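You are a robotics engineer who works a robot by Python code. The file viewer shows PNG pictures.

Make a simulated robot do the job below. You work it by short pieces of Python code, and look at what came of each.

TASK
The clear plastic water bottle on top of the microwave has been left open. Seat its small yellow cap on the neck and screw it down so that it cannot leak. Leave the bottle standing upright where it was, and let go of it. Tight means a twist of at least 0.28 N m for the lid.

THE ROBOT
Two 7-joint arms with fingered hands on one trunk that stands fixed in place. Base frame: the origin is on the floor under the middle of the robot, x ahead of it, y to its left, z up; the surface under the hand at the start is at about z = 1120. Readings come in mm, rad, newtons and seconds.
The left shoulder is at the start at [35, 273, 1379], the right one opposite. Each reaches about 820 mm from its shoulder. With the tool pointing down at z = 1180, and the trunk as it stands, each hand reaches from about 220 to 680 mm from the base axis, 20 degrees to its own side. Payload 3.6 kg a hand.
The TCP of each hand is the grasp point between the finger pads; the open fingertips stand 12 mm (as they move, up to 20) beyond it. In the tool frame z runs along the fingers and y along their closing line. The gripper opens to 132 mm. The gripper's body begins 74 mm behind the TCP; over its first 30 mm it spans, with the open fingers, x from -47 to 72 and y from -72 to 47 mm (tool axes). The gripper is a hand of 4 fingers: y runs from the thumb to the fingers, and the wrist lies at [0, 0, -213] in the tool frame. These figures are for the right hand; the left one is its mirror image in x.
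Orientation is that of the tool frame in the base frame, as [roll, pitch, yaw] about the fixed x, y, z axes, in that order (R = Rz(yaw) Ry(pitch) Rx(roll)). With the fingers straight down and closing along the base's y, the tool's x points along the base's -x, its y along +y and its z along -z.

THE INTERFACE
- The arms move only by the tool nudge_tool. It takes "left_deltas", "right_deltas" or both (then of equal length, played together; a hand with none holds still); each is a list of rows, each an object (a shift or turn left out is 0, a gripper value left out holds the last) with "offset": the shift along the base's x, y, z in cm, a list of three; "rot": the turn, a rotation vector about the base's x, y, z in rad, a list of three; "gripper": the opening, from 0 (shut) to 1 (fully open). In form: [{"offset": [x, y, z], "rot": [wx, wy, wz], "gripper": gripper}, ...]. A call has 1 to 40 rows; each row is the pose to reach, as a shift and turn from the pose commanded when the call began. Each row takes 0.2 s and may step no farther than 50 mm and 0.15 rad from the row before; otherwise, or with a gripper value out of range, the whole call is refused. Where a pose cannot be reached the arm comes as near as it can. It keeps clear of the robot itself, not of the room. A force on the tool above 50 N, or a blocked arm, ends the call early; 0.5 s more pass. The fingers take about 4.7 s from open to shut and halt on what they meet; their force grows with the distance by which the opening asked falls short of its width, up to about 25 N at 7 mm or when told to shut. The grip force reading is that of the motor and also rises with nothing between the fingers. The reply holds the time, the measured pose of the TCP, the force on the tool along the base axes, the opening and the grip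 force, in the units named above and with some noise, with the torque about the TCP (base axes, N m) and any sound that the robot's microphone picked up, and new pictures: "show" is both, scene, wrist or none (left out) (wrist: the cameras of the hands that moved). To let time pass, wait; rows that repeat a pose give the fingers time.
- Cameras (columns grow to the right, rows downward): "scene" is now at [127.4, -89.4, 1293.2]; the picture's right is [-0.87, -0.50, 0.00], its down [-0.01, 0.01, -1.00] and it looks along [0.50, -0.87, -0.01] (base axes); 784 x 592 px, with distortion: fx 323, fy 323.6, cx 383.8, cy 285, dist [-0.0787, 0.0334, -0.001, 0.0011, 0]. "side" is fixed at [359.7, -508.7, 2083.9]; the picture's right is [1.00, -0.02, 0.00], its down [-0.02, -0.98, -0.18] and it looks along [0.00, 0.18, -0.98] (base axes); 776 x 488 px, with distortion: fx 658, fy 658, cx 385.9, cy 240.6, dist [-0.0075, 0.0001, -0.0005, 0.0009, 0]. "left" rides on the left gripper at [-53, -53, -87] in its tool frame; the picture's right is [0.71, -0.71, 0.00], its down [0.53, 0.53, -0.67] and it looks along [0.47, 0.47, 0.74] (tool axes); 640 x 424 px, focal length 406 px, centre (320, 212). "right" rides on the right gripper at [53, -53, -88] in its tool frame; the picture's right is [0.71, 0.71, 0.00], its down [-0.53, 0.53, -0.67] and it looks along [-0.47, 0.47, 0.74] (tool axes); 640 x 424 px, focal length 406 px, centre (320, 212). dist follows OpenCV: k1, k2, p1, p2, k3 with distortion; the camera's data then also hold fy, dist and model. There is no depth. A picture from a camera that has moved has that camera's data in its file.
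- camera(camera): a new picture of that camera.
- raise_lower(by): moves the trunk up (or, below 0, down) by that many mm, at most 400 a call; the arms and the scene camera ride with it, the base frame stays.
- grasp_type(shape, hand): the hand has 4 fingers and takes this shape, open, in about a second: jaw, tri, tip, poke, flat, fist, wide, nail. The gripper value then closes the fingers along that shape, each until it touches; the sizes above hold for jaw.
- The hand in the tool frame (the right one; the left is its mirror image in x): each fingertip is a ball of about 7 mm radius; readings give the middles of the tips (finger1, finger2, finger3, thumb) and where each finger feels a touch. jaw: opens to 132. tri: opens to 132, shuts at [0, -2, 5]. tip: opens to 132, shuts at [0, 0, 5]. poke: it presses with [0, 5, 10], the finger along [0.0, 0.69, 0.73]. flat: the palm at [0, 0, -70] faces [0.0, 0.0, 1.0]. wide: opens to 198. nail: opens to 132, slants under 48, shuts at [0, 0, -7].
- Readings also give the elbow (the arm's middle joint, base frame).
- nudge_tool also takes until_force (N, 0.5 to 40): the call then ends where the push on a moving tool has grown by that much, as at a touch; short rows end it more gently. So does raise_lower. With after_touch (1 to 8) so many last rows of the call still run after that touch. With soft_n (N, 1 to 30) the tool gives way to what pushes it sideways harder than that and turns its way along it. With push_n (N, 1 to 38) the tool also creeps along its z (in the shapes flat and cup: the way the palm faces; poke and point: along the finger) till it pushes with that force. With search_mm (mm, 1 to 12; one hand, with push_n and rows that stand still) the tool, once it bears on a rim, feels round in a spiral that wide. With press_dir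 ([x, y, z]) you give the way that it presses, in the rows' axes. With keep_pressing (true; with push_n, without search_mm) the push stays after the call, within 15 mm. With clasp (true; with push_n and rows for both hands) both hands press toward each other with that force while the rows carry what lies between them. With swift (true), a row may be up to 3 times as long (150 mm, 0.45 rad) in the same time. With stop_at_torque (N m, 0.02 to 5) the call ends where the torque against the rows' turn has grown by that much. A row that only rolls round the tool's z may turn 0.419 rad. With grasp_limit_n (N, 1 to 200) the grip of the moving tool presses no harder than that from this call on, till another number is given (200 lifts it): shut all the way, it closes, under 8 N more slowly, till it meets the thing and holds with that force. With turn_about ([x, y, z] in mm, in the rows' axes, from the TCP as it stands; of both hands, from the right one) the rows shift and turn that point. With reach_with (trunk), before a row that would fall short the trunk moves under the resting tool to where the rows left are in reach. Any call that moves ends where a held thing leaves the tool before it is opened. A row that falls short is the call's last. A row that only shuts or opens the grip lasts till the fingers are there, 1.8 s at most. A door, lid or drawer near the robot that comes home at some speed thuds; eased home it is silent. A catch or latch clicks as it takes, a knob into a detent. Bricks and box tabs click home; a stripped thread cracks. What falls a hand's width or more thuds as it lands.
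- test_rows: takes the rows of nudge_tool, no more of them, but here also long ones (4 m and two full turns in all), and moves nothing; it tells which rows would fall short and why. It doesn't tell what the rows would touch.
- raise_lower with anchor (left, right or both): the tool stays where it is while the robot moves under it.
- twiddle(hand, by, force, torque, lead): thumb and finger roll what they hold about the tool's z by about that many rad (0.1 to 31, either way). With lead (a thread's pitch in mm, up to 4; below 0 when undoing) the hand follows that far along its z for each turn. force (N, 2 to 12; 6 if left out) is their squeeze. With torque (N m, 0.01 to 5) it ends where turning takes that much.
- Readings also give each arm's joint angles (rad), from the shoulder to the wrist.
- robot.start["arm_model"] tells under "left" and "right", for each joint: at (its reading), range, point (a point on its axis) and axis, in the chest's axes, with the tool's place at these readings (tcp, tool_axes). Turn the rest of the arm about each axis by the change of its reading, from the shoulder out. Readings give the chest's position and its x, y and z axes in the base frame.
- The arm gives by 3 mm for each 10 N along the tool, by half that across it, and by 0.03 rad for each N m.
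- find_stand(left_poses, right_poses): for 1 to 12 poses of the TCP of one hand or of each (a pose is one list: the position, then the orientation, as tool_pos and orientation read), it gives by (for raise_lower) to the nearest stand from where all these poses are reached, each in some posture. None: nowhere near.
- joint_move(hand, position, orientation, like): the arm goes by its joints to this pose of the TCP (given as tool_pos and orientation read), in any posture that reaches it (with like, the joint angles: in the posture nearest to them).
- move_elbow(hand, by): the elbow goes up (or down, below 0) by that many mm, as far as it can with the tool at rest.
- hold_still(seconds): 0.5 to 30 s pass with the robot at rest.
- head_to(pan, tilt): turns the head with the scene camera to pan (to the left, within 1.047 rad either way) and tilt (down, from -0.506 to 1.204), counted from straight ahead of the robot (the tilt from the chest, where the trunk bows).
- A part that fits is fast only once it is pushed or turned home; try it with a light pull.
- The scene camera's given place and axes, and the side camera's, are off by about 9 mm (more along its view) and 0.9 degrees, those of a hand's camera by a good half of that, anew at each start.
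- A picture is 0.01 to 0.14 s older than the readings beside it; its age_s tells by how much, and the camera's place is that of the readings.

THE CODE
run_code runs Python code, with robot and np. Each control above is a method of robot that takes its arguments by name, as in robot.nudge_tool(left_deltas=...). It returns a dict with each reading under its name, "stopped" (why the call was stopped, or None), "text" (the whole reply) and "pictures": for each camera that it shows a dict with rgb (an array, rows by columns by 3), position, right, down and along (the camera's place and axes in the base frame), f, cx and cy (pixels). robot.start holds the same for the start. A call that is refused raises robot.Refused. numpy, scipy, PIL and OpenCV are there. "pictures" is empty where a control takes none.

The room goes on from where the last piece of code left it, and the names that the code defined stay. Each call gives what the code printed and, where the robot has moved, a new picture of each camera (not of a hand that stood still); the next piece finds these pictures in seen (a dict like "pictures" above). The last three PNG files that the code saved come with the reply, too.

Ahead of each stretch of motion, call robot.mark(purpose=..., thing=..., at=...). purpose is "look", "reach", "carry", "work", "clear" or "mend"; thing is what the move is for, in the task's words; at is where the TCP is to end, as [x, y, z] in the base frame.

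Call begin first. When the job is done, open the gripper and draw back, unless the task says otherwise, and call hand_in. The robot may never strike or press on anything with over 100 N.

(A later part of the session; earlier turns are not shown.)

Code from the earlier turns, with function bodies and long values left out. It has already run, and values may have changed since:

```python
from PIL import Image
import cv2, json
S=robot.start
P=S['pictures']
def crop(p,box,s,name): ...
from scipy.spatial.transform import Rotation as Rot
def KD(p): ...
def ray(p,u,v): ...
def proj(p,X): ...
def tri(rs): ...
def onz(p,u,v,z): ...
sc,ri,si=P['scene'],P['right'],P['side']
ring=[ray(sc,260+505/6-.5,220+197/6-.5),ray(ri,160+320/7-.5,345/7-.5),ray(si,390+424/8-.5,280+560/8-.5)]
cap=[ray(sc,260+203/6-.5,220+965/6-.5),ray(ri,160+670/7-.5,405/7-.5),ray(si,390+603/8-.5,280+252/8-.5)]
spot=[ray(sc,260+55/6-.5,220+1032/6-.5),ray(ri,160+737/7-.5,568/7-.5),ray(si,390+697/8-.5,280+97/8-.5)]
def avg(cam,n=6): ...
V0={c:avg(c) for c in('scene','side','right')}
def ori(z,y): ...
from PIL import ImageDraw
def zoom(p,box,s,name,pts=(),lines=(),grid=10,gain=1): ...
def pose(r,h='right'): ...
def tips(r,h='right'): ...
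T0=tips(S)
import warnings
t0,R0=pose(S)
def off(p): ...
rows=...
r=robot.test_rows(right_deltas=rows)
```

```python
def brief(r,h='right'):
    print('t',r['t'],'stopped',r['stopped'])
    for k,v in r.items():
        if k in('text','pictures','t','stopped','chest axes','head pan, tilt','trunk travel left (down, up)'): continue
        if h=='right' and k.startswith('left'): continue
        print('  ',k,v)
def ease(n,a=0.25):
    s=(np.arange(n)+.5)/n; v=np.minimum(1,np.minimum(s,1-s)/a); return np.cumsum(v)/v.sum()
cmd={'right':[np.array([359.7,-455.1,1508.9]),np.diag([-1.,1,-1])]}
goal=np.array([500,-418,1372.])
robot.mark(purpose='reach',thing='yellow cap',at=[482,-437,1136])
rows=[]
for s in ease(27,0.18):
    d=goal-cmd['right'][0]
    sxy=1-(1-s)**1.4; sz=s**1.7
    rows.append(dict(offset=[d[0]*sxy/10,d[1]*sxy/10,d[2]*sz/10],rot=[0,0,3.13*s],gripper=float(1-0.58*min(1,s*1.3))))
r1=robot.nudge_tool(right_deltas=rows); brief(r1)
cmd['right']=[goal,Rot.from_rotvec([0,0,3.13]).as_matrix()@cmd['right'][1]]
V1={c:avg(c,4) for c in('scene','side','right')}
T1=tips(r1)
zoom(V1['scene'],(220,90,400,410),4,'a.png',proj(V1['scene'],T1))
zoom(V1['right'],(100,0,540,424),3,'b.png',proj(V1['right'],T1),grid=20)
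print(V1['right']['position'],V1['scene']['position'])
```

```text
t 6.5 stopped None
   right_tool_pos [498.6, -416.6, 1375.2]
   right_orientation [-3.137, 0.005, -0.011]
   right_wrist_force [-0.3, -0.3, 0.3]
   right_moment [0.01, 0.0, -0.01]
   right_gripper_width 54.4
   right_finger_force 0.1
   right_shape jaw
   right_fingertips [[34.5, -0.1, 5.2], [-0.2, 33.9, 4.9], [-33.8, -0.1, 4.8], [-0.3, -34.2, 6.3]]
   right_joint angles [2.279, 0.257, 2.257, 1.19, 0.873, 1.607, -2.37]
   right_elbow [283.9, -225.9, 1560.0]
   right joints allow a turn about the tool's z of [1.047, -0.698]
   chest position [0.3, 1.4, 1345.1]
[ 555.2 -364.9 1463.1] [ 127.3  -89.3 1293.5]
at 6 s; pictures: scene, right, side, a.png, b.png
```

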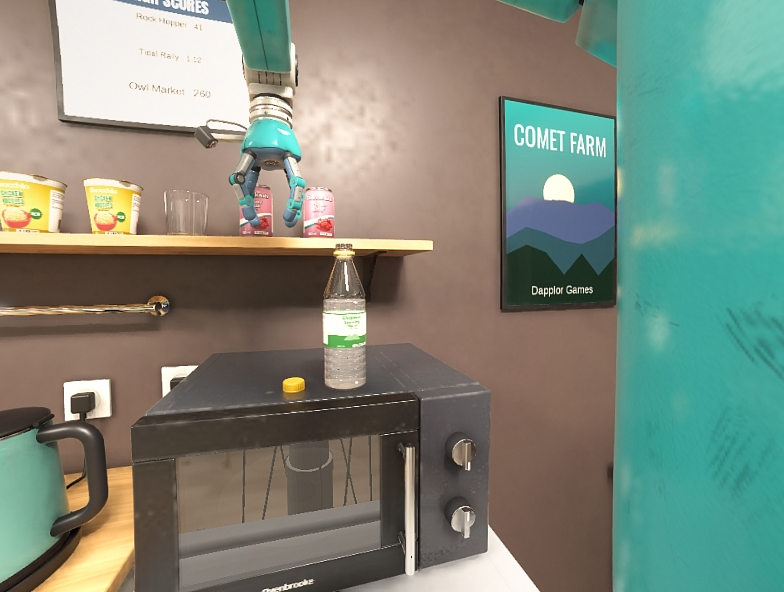

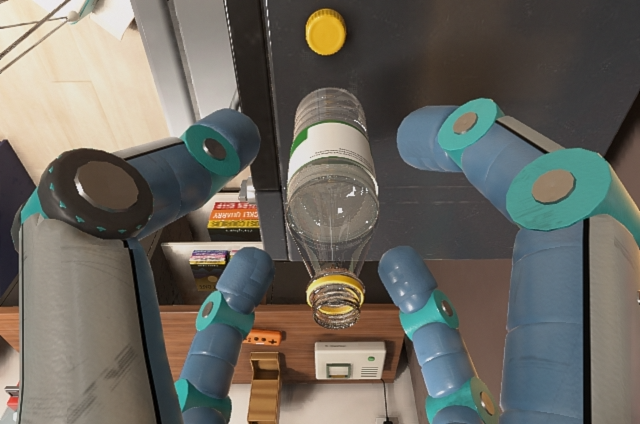

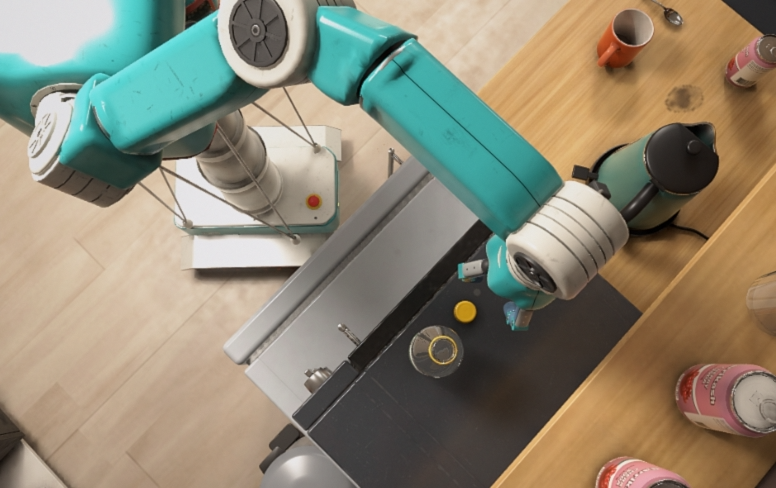

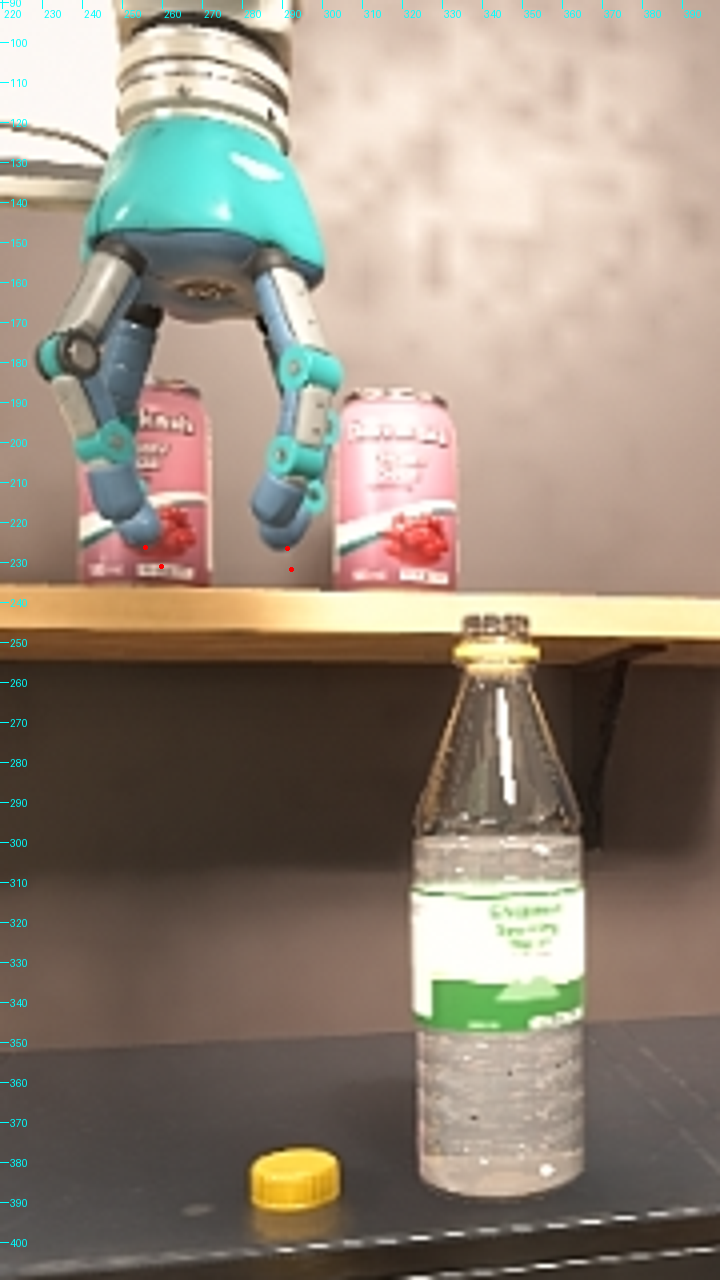

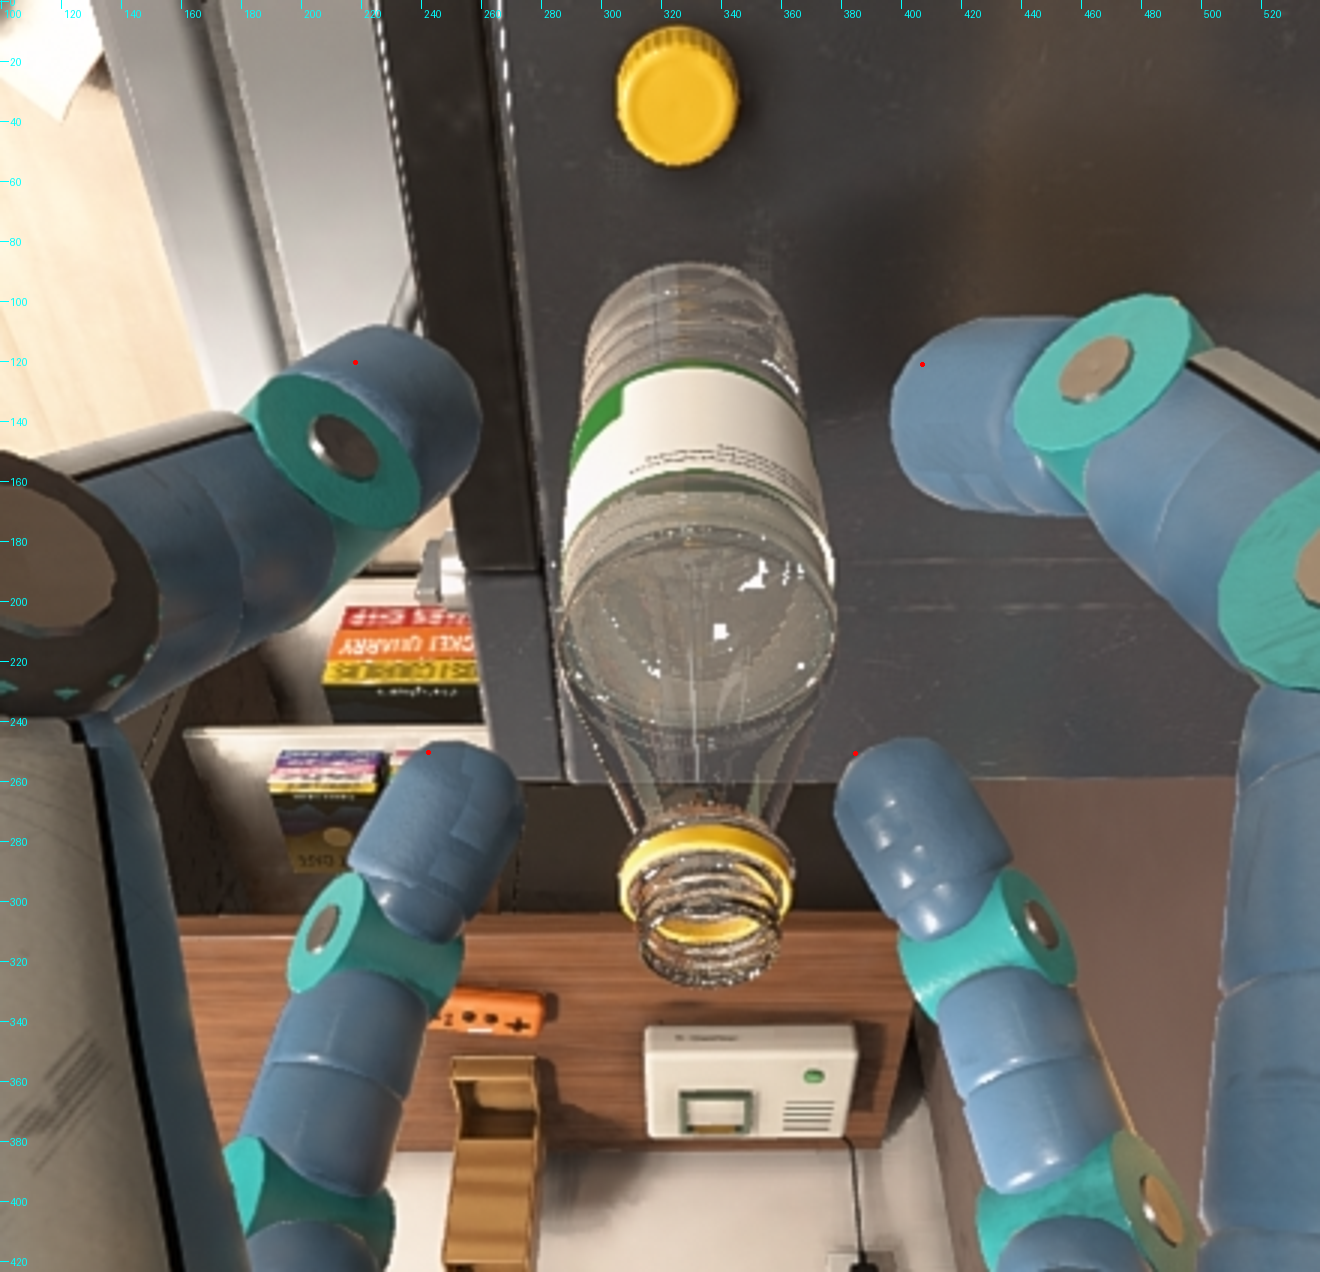

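```python
print(r1['text'])
def sheet(ims,name,cols=None):
    W=sum(i.width for i in ims);H=max(i.height for i in ims); s=Image.new('RGB',(W,H));x=0
    for i in ims: s.paste(i,(x,0));x+=i.width
    s.save(name)
sheet([zoom(V1['right'],(295,0,360,65),10,'t.png'),zoom(V1['right'],(298,262,373,337),10,'t.png')],'a.png')
sheet([zoom(V1['scene'],(235,150,310,235),9,'t.png'),zoom(V1['side'],(400,280,490,385),8,'t.png',gain=1.5)],'b.png')
i1=zoom(V1['scene'],(328,238,360,265),16,'t.png',grid=5);i2=zoom(V1['scene'],(260,370,312,400),14,'t.png',grid=5)
import os; os.remove('t.png')
sheet([i1,i2],'c.png')
```

```text
t: 6.5
left_tool_pos: [355.3, -5.7, 1434.3]
left_orientation: [-3.14, -0.003, -3.141]
left_wrist_force: [-0.4, 0.3, 0.6]
left_moment: [0.02, 0.03, -0.02]
left_gripper_width: 132.1
left_finger_force: 0.0
left_shape: jaw
left_fingertips: [[-73.1, 0.2, 5.0], [0.2, 73.8, 4.5], [73.2, 0.2, 4.7], [-0.6, -73.7, 4.5]]
left_joint angles: [2.349, 0.572, -1.506, 1.365, -0.759, 1.658, -0.288]
left_elbow: [251.8, 263.0, 1604.8]
right_tool_pos: [498.6, -416.6, 1375.2]
right_orientation: [-3.137, 0.005, -0.011]
right_wrist_force: [-0.3, -0.3, 0.3]
right_moment: [0.01, 0.0, -0.01]
right_gripper_width: 54.4
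right_finger_force: 0.1
right_shape: jaw
right_fingertips: [[34.5, -0.1, 5.2], [-0.2, 33.9, 4.9], [-33.8, -0.1, 4.8], [-0.3, -34.2, 6.3]]
right_joint angles: [2.279, 0.257, 2.257, 1.19, 0.873, 1.607, -2.37]
right_elbow: [283.9, -225.9, 1560.0]
right joints allow a turn about the tool's z of: [1.047, -0.698]
trunk travel left (down, up): [-622.0, 54.0]
chest position: [0.3, 1.4, 1345.1]
chest axes: [[1.0, 0.0001, -0.0016], [-0.0001, 1.0, 0.0], [0.0016, 0.0, 1.0]]
head pan, tilt: [-1.051, 0.01]
at 6 s; pictures: a.png, b.png, c.png
```

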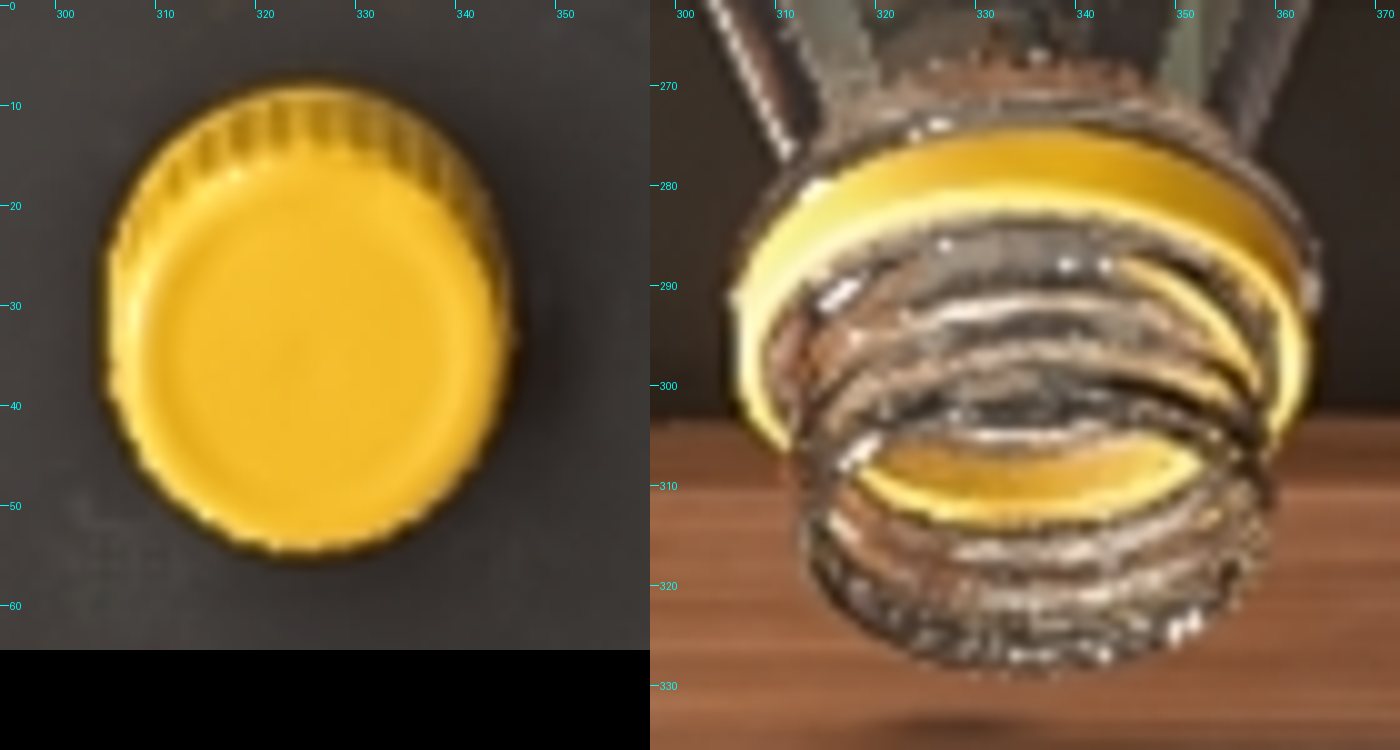

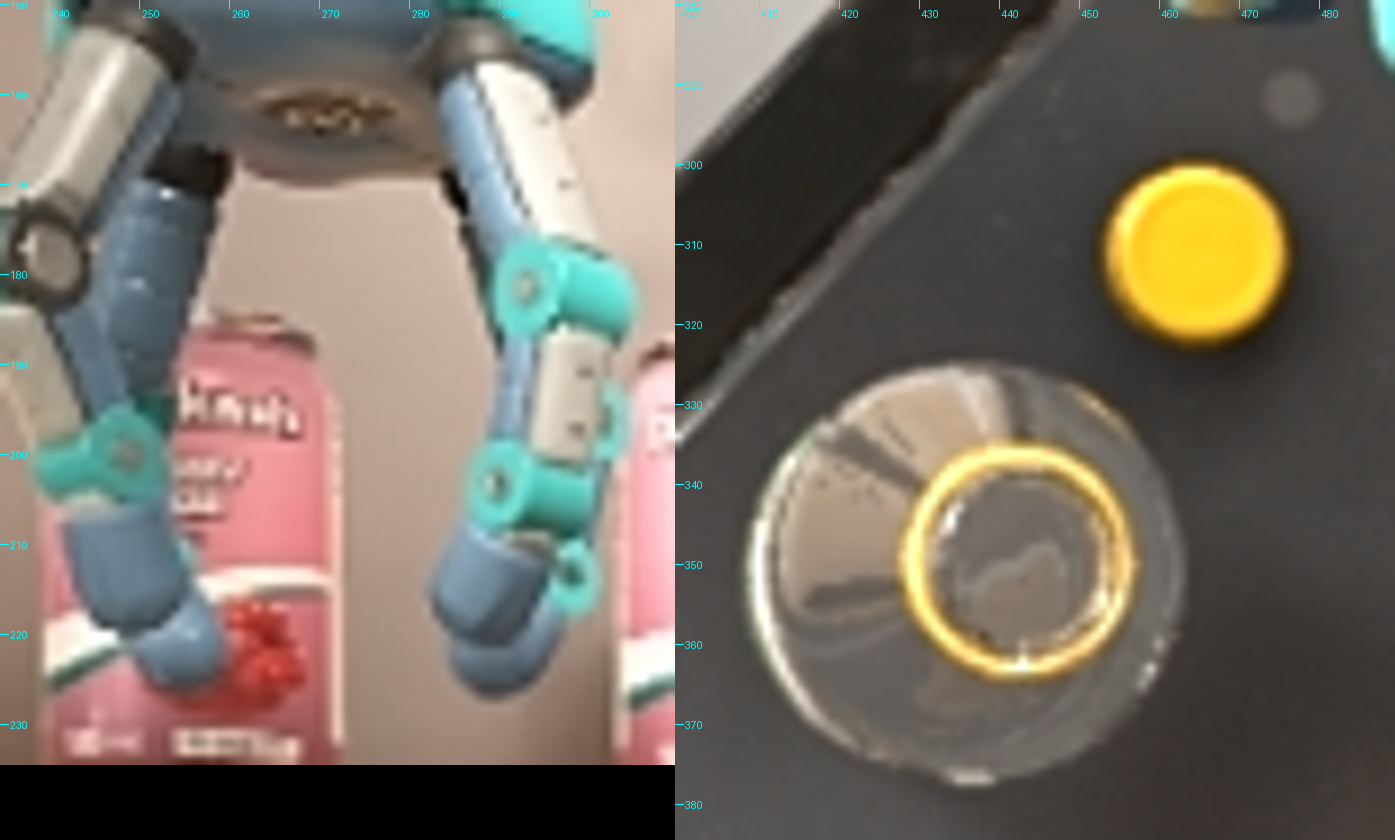

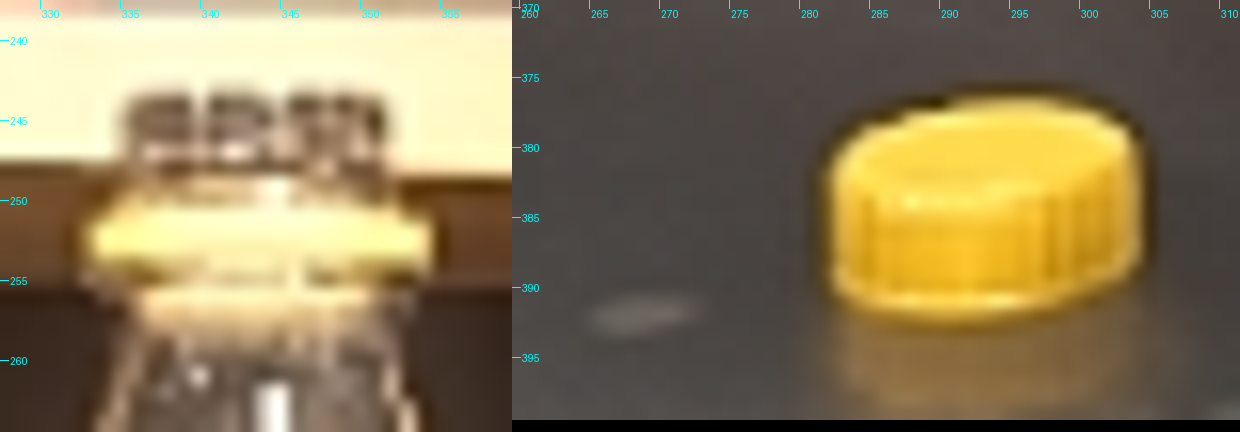

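```python
from scipy.optimize import least_squares
def corr(p,c):
    R=np.stack([p['right'],p['down'],p['along']],1); R2=R@Rot.from_rotvec(c[3:]).as_matrix()
    q=dict(p); q['position']=np.array(p['position'])+R@c[:3]; q['right'],q['down'],q['along']=R2.T; return q
views={'s0':('scene',V0['scene']),'s1':('scene',V1['scene']),'d0':('side',V0['side']),'d1':('side',V1['side']),'r0':('right',V0['right']),'r1':('right',V1['right'])}
reads={'0':S,'1':r1}
obs=[('s1','cap',293.3,380.2,.5),('d1','cap',464.7,310.8,.5),('r1','cap',325.0,35.0,.7),('r0','cap',255.2,57.4,.7),
('s1','ring',343.7,251.0,.5),('d1','ring',442.4,349.6,.5),('r1','ring',334.9,298.3,.8),('r0','ring',204.9,49.7,.8),
('s1','spot',268.6,391.9,.5),('d1','spot',476.7,291.8,.5),('r0','spot',264.8,80.7,.5),
('s1','dc',131.0,425.5,1),('d1','dc',505.7,190.8,.7),('r0','dc',323,174.8,.7),
('s1','fr',490.3,390.2,1),('d1','fr',291.7,415.5,1),('r1','fr',267,259.5,3),
('s1','gap',419.5,398,1),('d1','gap',346.5,358,1),('r1','gap',255.5,190.3,1),
('s1','bl',213.5,353,1),('d1','bl',643,314,2),
('s1','capb',293.3,388.4,.6),('s1','top',343.6,244.2,.5),('r1','top',335.7,315.3,1)]
tipobs=[('s0',0,417.8,91,1),('s0',1,331,77.5,1),('s0',2,323,121,1),('s0',3,393,129,1),
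('s1',3,249.5,213.5,1),('s1',2,288.2,215.3,1),('s1',0,254.3,220.5,1),('s1',1,289.7,221.5,1),
('r0',1,461,314,2.5),('r0',2,190.5,316,2.5),('r1',0,428,138,4),('r1',1,401,268,3),('r1',2,251,269,3),('r1',3,228,139,4),
('d0',0,298.5,301,2),('d0',2,465,297,2),('d0',3,383.7,384,2)]
names=['cap','ring','spot','dc','fr','gap','bl']
def unpack(x):
    C={'scene':x[0:6],'side':x[6:12],'right':x[12:18]}; pts={n:x[18+3*i:21+3*i] for i,n in enumerate(names)}
    e=x[18+3*len(names):]
    pts['capb']=np.r_[pts['cap'][:2],pts['spot'][2]]; pts['top']=pts['ring']+[0,0,e[2]]
    return C,pts,e
def res(x):
    C,pts,e=unpack(x); out=[]
    cv={k:corr(p,C[c]) for k,(c,p) in views.items()}
    for v,n,u,w,s in obs: out+=list((proj(cv[v],pts[n])[0]-[u,w])/s)
    for v,i,u,w,s in tipobs:
        r=reads[v[1:]]; t,R=pose(r); f=np.array(r['right_fingertips'][i],float); f[:2]*=1+e[1]/np.linalg.norm(f[:2]); f[2]+=e[0]
        out+=list((proj(cv[v],t+R@f)[0]-[u,w])/s)
    for c,(a,b) in dict(scene=(6,.009),side=(6,.009),right=(3.5,.0055)).items(): out+=list(C[c][:3]/[a,a,1.5*a])+list(C[c][3:]/b)
    for n in('dc','fr','gap','bl'): out.append((pts[n][2]-pts['spot'][2])/1.5)
    out+= [e[0]/4,e[1]/3]
    return np.array(out)
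x0=np.r_[np.zeros(18),[480,-438,1135],[427,-493,1328],[499,-410,1120],[546,-262,1120],[226,-585,1120],[305,-505,1120],[733,-450,1120],0,0,11]
sol=least_squares(res,x0,loss='soft_l1',x_scale=np.r_[[5,5,5,.01,.01,.01]*3,np.ones(len(x0)-18)*5])
C,pts,e=unpack(sol.x); np.set_printoptions(precision=3,suppress=True,linewidth=150)
print(C,e); sd=np.sqrt(np.diag(np.linalg.inv(sol.jac.T@sol.jac)))
for i,n in enumerate(names): print(n,pts[n],sd[18+3*i:21+3*i])
rr=res(sol.x)
for i,o in enumerate(obs+tipobs): print(o[:2],rr[2*i:2*i+2]*o[4])
```

```text
{'scene': array([ 4.396,  3.894, 16.319, -0.017, -0.008,  0.007]), 'side': array([-2.302,  0.617, -2.45 ,  0.005,  0.009, -0.004]), 'right': array([-3.461, -3.729, -1.885, -0.002,  0.006,  0.005])} [-3.682  1.144 10.613]
cap [ 481.311 -438.234 1137.968] [0.487 0.523 4.468]
ring [ 429.068 -495.632 1327.348] [0.5   0.584 3.882]
spot [ 501.406 -409.78  1124.82 ] [0.766 0.689 4.471]
dc [ 552.345 -257.559 1123.206] [1.522 1.284 4.516]
fr [ 230.79  -580.532 1123.226] [1.904 2.282 4.632]
gap [ 309.987 -502.396 1122.894] [1.457 1.503 4.474]
bl [ 739.885 -470.493 1126.732] [3.624 3.709 5.435]
('s1', 'cap') [-0.161 -0.128]
('d1', 'cap') [ 0.244 -0.058]
('r1', 'cap') [ 0.165 -0.011]
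('r0', 'cap') [ 0.412 -0.749]
('s1', 'ring') [0.074 0.052]
('d1', 'ring') [ 0.055 -0.451]
('r1', 'ring') [0.376 0.175]
('r0', 'ring') [ 0.184 -0.291]
('s1', 'spot') [0.153 0.202]
('d1', 'spot') [-0.041 -0.07 ]
('r0', 'spot') [-0.11   0.115]
('s1', 'dc') [ 0.286 -0.239]
('d1', 'dc') [-0.161  0.024]
('r0', 'dc') [0.059 0.503]
('s1', 'fr') [-0.303 -0.778]
('d1', 'fr') [-0.19   0.028]
('r1', 'fr') [-2.547  0.636]
('s1', 'gap') [-1.12 -0.11]
('d1', 'gap') [0.3   0.508]
('r1', 'gap') [-0.803  0.893]
('s1', 'bl') [-0.567  6.208]
('d1', 'bl') [-0.398 15.992]
('s1', 'capb') [0.083 0.428]
('s1', 'top') [ 0.12  -0.215]
('r1', 'top') [ 0.138 -0.35 ]
('s0', 0) [ 1.462 -0.063]
('s0', 1) [-0.648  0.861]
('s0', 2) [0.755 1.27 ]
('s0', 3) [ 0.797 -0.109]
('s1', 3) [-0.291  0.423]
('s1', 2) [-0.719 -1.353]
('s1', 0) [ 0.065 -0.676]
('s1', 1) [-0.478 -1.066]
('r0', 1) [ 4.699 -3.641]
('r0', 2) [ 0.661 -7.461]
('r1', 0) [-5.899  2.6  ]
('r1', 1) [-5.574  1.88 ]
('r1', 2) [-3.133  1.231]
('r1', 3) [-3.819  1.495]
('d0', 0) [-1.18   0.641]
('d0', 2) [-0.639  1.637]
('d0', 3) [-0.276  1.219]
at 6 s; pictures: none, as the robot has not moved
```

```python
capxy=pts['cap'][:2].copy(); botxy=pts['ring'][:2].copy()
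u=np.r_[capxy-botxy,0]; u/=np.linalg.norm(u)
th=np.radians(4.0)
Rdown=Rot.from_euler('xyz',[np.pi,0,0.045]).as_matrix()
Rg=Rot.from_rotvec(np.cross([0,0,1],u)*th).as_matrix()@Rdown
print(Rg[:,2])
t,R=pose(r1)
goal=np.r_[capxy,1163]+u*2.5
rv=Rot.from_matrix(Rg@R.T).as_rotvec(); d=goal-t
rows=[dict(offset=[d[0]*s**2/10,d[1]*s**2/10,d[2]*s/10],rot=list(rv*min(1,s*1.8))) for s in ease(13,0.35)]
print(robot.test_rows(right_deltas=rows)['text'])
r2=robot.nudge_tool(right_deltas=rows); brief(r2)
V2={c:avg(c,4) for c in('scene','side','right')}
T2=tips(r2)
def circ(c,r,n=40,R=np.eye(3)):
    a=np.linspace(0,2*np.pi,n); return np.array(c)+np.stack([r*np.cos(a),r*np.sin(a),0*a],1)@R.T
cs=corr(V2['scene'],C['scene']); cr=corr(V2['right'],C['right'])
zoom(cs,(220,200,400,410),5,'a.png',proj(cs,T2),[proj(cs,circ(pts['cap'],15.5)),proj(cs,circ(pts['ring'],16))])
zoom(cr,(170,40,490,340),4,'b.png',proj(cr,T2),[proj(cr,circ(pts['cap'],15.5))],grid=20)
```

```text
[-0.047 -0.052 -0.998]
every row is in reach
right fingertips at the last pose, as now bent (base frame): [[518.0, -435.0, 1155.0], [485.0, -471.0, 1159.0], [449.0, -439.0, 1158.0], [482.0, -403.0, 1154.0]]
t 9.6 stopped None
   right_tool_pos [483.4, -435.2, 1161.9]
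   right_orientation [3.089, 0.047, 0.045]
   right_wrist_force [0.6, 0.2, 0.4]
   right_moment [0.04, -0.01, -0.02]
   right_gripper_width 54.4
   right_finger_force 0.1
   right_shape jaw
   right_fingertips [[34.5, -0.1, 5.2], [-0.2, 33.9, 4.9], [-34.8, 0.1, 5.4], [-0.3, -34.2, 6.3]]
   right_joint angles [2.023, 0.129, 2.416, 1.506, 1.07, 1.159, -2.609]
   right_elbow [326.8, -206.4, 1472.1]
   right joints allow a turn about the tool's z of [0.0, -0.349]
   chest position [0.3, 1.3, 1344.8]
at 10 s; pictures: scene, right, side, a.png, b.png
```

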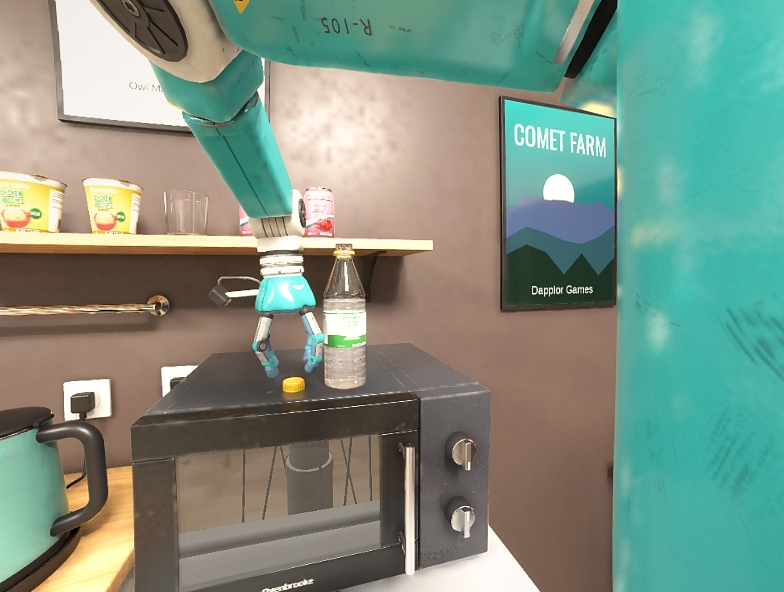

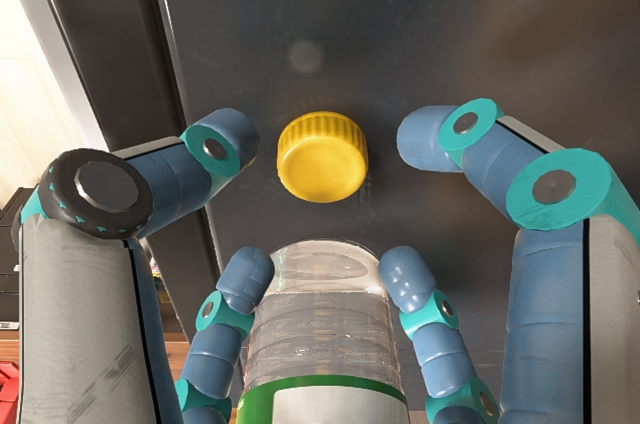

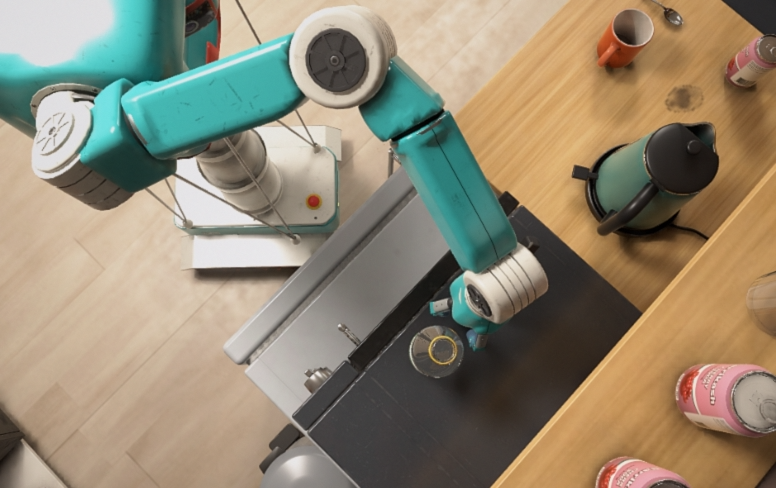

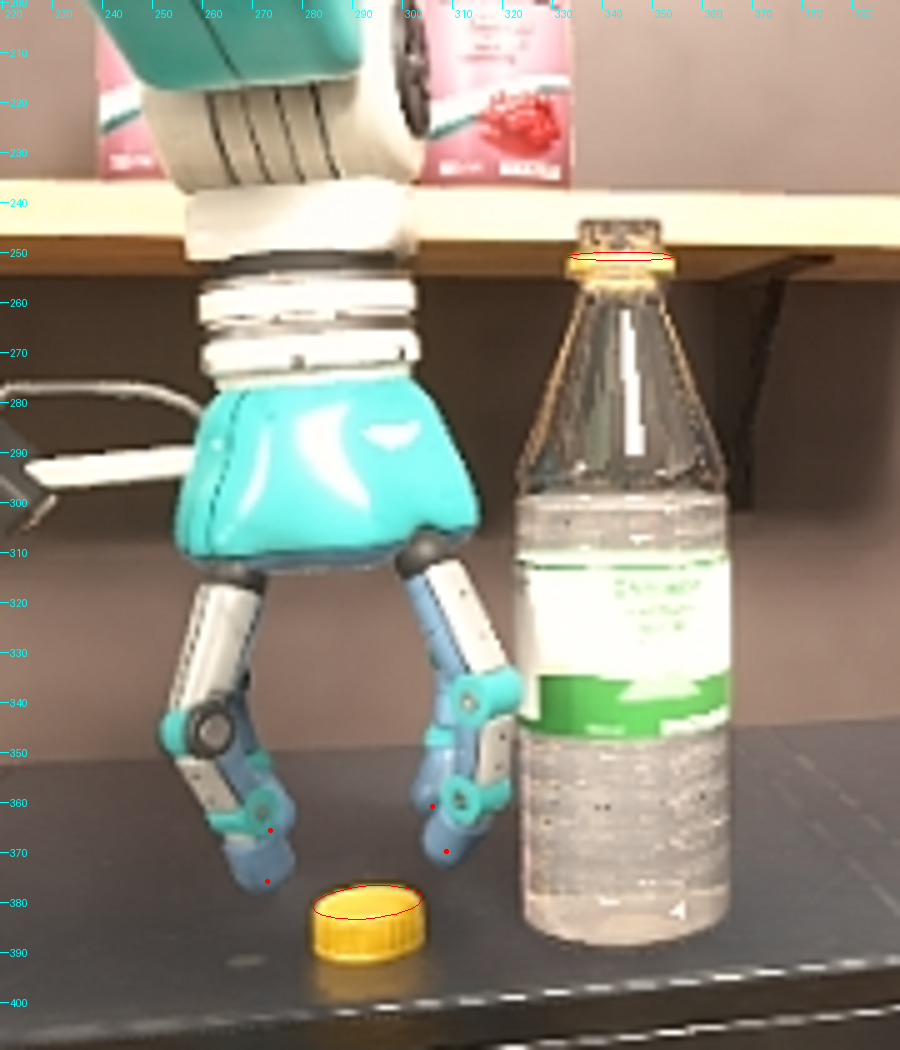

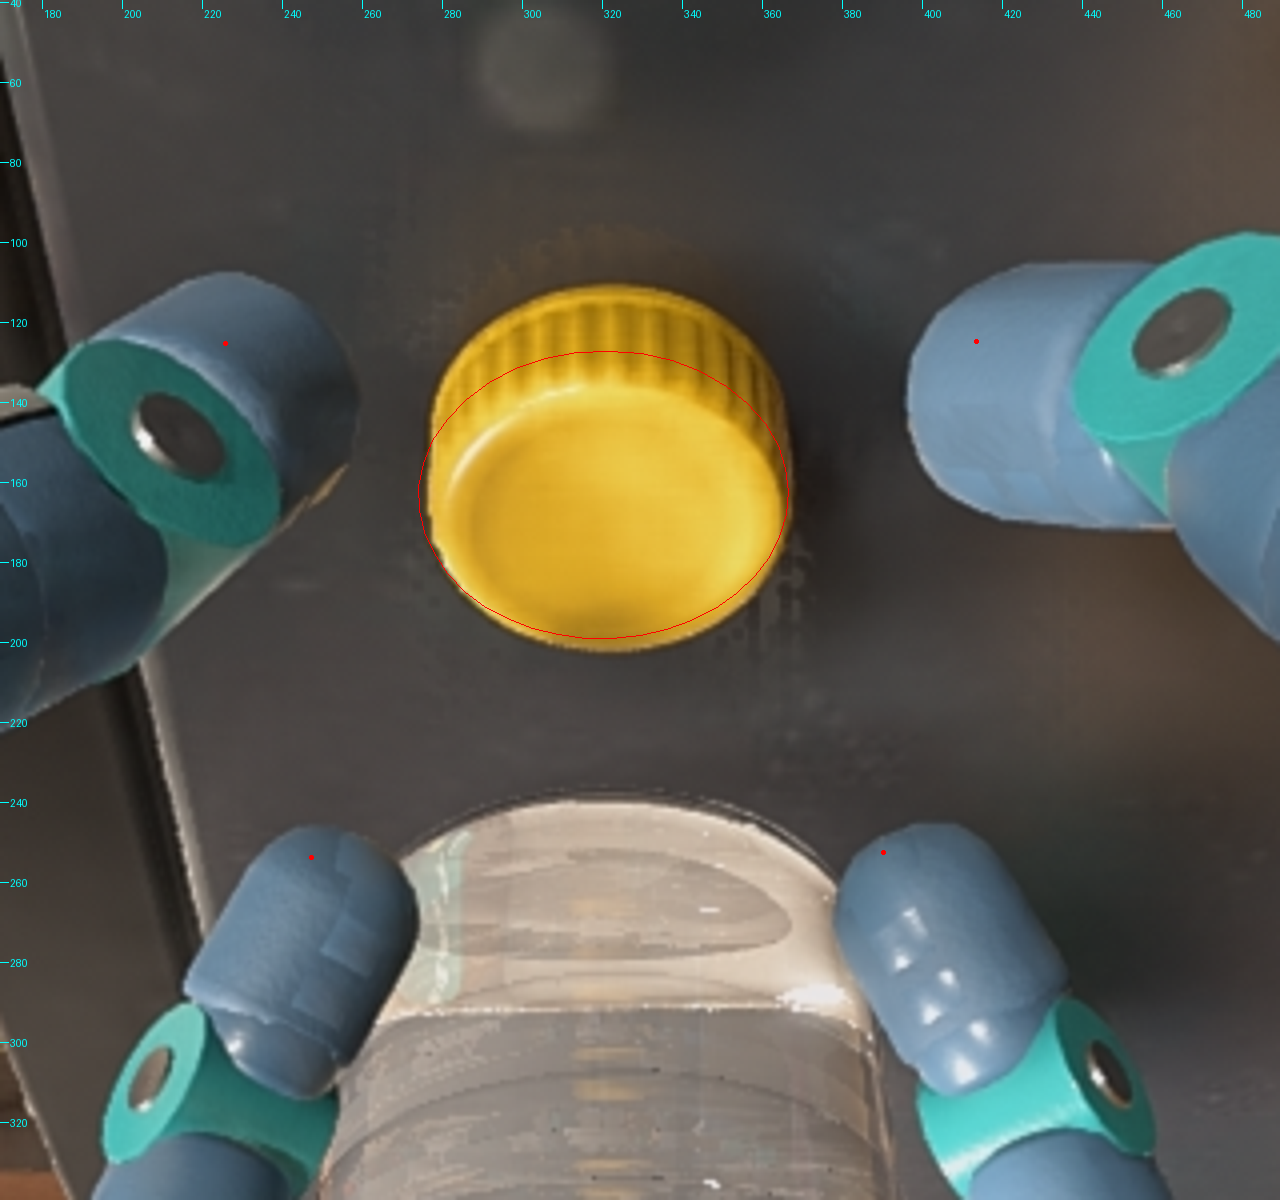

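```python
views.update(s2=('scene',V2['scene']),r2=('right',V2['right'])); reads['2']=r2
obs=[o for o in obs if o[1]!='bl' or o[0]=='s1']
obs+=[('r2','cap',321.8,167.3,1.2),('r2','spot',305.5,56.5,1.2)]
tipobs+=[('s2',3,271.5,372,1),('s2',2,309.7,366.5,1),('s2',0,273,361.5,1.5),('s2',1,307.5,357.5,1.5)]
sol=least_squares(res,sol.x,loss='soft_l1',x_scale=np.r_[[5,5,5,.01,.01,.01]*3,np.ones(len(x0)-18)*5])
C,pts,e=unpack(sol.x); print(C,e)
for n in('cap','ring','spot','top'): print(n,pts[n])
rr=res(sol.x)
for i,o in enumerate(obs+tipobs):
    if o[0][1]=='2': print(o[:2],rr[2*i:2*i+2]*o[4])
t,R=pose(r2); print('tips centre',tips(r2).mean(0))
up=list((np.r_[pts['cap'][:2],1375]-t)/10); ov=list((np.r_[pts['ring'][:2],1345]-t)/10)
rows=[dict(offset=up),dict(offset=ov)]+[dict(offset=ov,rot=[0,0,-a]) for a in np.arange(.5,5.6,.5)]
print(robot.test_rows(right_deltas=rows)['text'])
```

```text
{'scene': array([ 2.404,  5.84 , 15.255, -0.008, -0.004,  0.01 ]), 'side': array([-2.311,  0.308, -5.026,  0.004,  0.008, -0.008]), 'right': array([-3.893, -2.496, -5.564, -0.003,  0.008,  0.003])} [-6.795  1.476 10.72 ]
cap [ 481.578 -438.22  1140.365]
ring [ 428.979 -496.069 1329.897]
spot [ 500.685 -410.099 1127.971]
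top [ 428.979 -496.069 1340.617]
('r2', 'cap') [-0.343 -0.049]
('r2', 'spot') [-0.096 -1.645]
('s2', 3) [0.359 1.078]
('s2', 2) [-0.355  0.432]
('s2', 0) [-0.604  1.503]
('s2', 1) [-1.236  0.648]
tips centre [ 482.954 -435.432 1156.469]
every row is in reach
right fingertips at the last pose, as now bent (base frame): [[453.0, -472.0, 1338.0], [454.0, -521.0, 1342.0], [406.0, -524.0, 1342.0], [404.0, -475.0, 1337.0]]
at 10 s; pictures: scene, side
```

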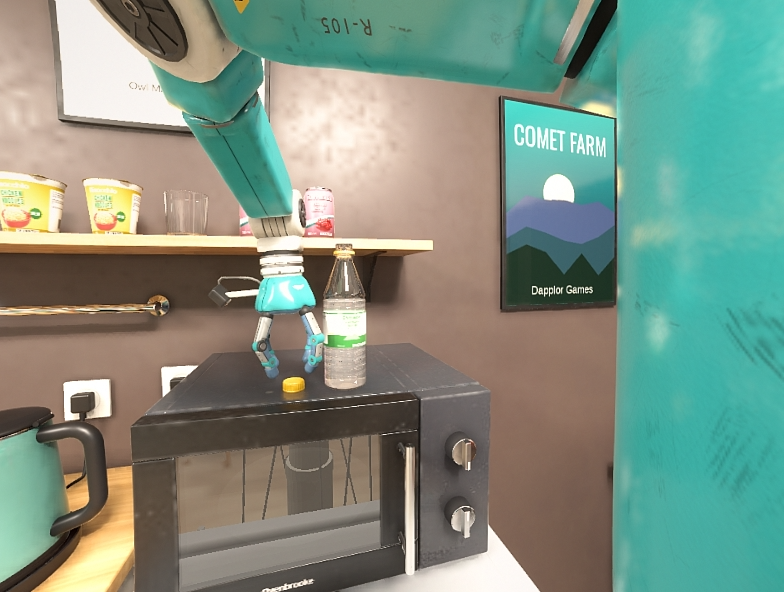

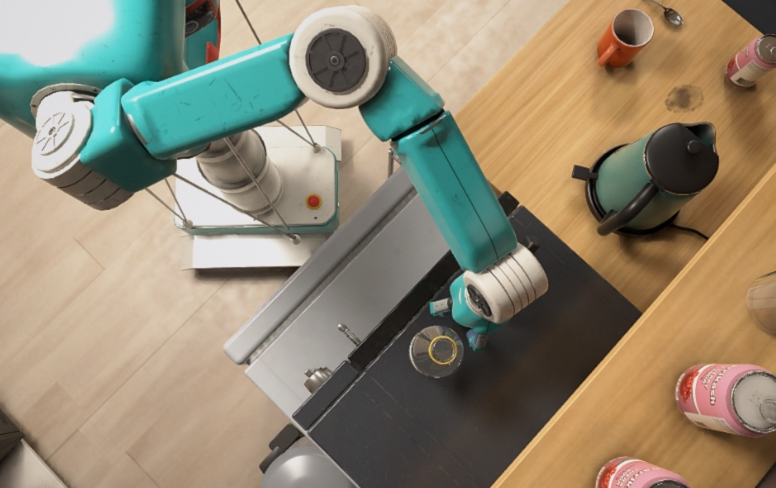

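```python
capxy=pts['cap'][:2].copy(); botxy=pts['ring'][:2].copy()
Rg=Rot.from_rotvec(np.cross([0,0,1],u)*np.radians(2.0)).as_matrix()@Rdown
t,R=pose(r2); rv=Rot.from_matrix(Rg@R.T).as_rotvec()
dxy=capxy-tips(r2).mean(0)[:2]
zs=[3,7,11,14.5,17]+list(np.arange(18.5,33,1.5))
rows=[dict(offset=[*(dxy*min(1,z/14.5)/10),-z/10],rot=list(rv*min(1,z/14.5)),gripper=0.42-0.08*min(1,z/14.5)) for z in zs]
r3=robot.nudge_tool(right_deltas=rows,until_force=2.5); brief(r3)
V3={c:avg(c,3) for c in('scene','right')}
T3=tips(r3); print(T3,T3.mean(0))
cs=corr(V3['scene'],C['scene']); cr=corr(V3['right'],C['right'])
zoom(cs,(240,280,380,410),7,'a.png',proj(cs,T3),[proj(cs,circ(pts['cap'],15.5))])
zoom(cr,(170,40,490,340),4,'b.png',proj(cr,T3),[proj(cr,circ(pts['cap'],15.5))],grid=20)
```

```text
t 12.8 stopped stopped in row 13 (right hand): the force on the tool changed by as much as was asked; the commanded pose now lies on the row's line, as far along as the tool got
   right_tool_pos [481.4, -439.7, 1135.6]
   right_orientation [3.121, 0.023, 0.047]
   right_wrist_force [0.1, 0.9, 0.6]
   right_moment [0.01, -0.01, 0.0]
   right_gripper_width 44.6
   right_finger_force 0.0
   right_shape jaw
   right_fingertips [[28.6, -0.1, 5.4], [-0.1, 28.6, 5.4], [-29.4, -0.4, 5.3], [-0.4, -29.4, 5.3]]
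   right_touch [[27.8, -4.1, 12.9], None, None, [3.4, -31.1, 13.2]]
   right_joint angles [1.913, 0.075, 2.316, 1.522, 1.258, 1.22, -2.709]
   right_elbow [335.7, -202.4, 1437.9]
   right joints allow a turn about the tool's z of [0.0, -0.349]
   chest position [0.3, 1.4, 1345.0]
   stopped in row 13 (right hand) the force on the tool changed by as much as was asked; the commanded pose now lies on the row's line, as far along as the tool got
[[ 509.837 -438.374 1129.543]
 [ 482.538 -468.383 1130.794]
 [ 451.905 -440.796 1130.97 ]
 [ 479.489 -410.473 1129.707]] [ 480.942 -439.507 1130.253]
at 13 s; pictures: scene, right, side, a.png, b.png
```

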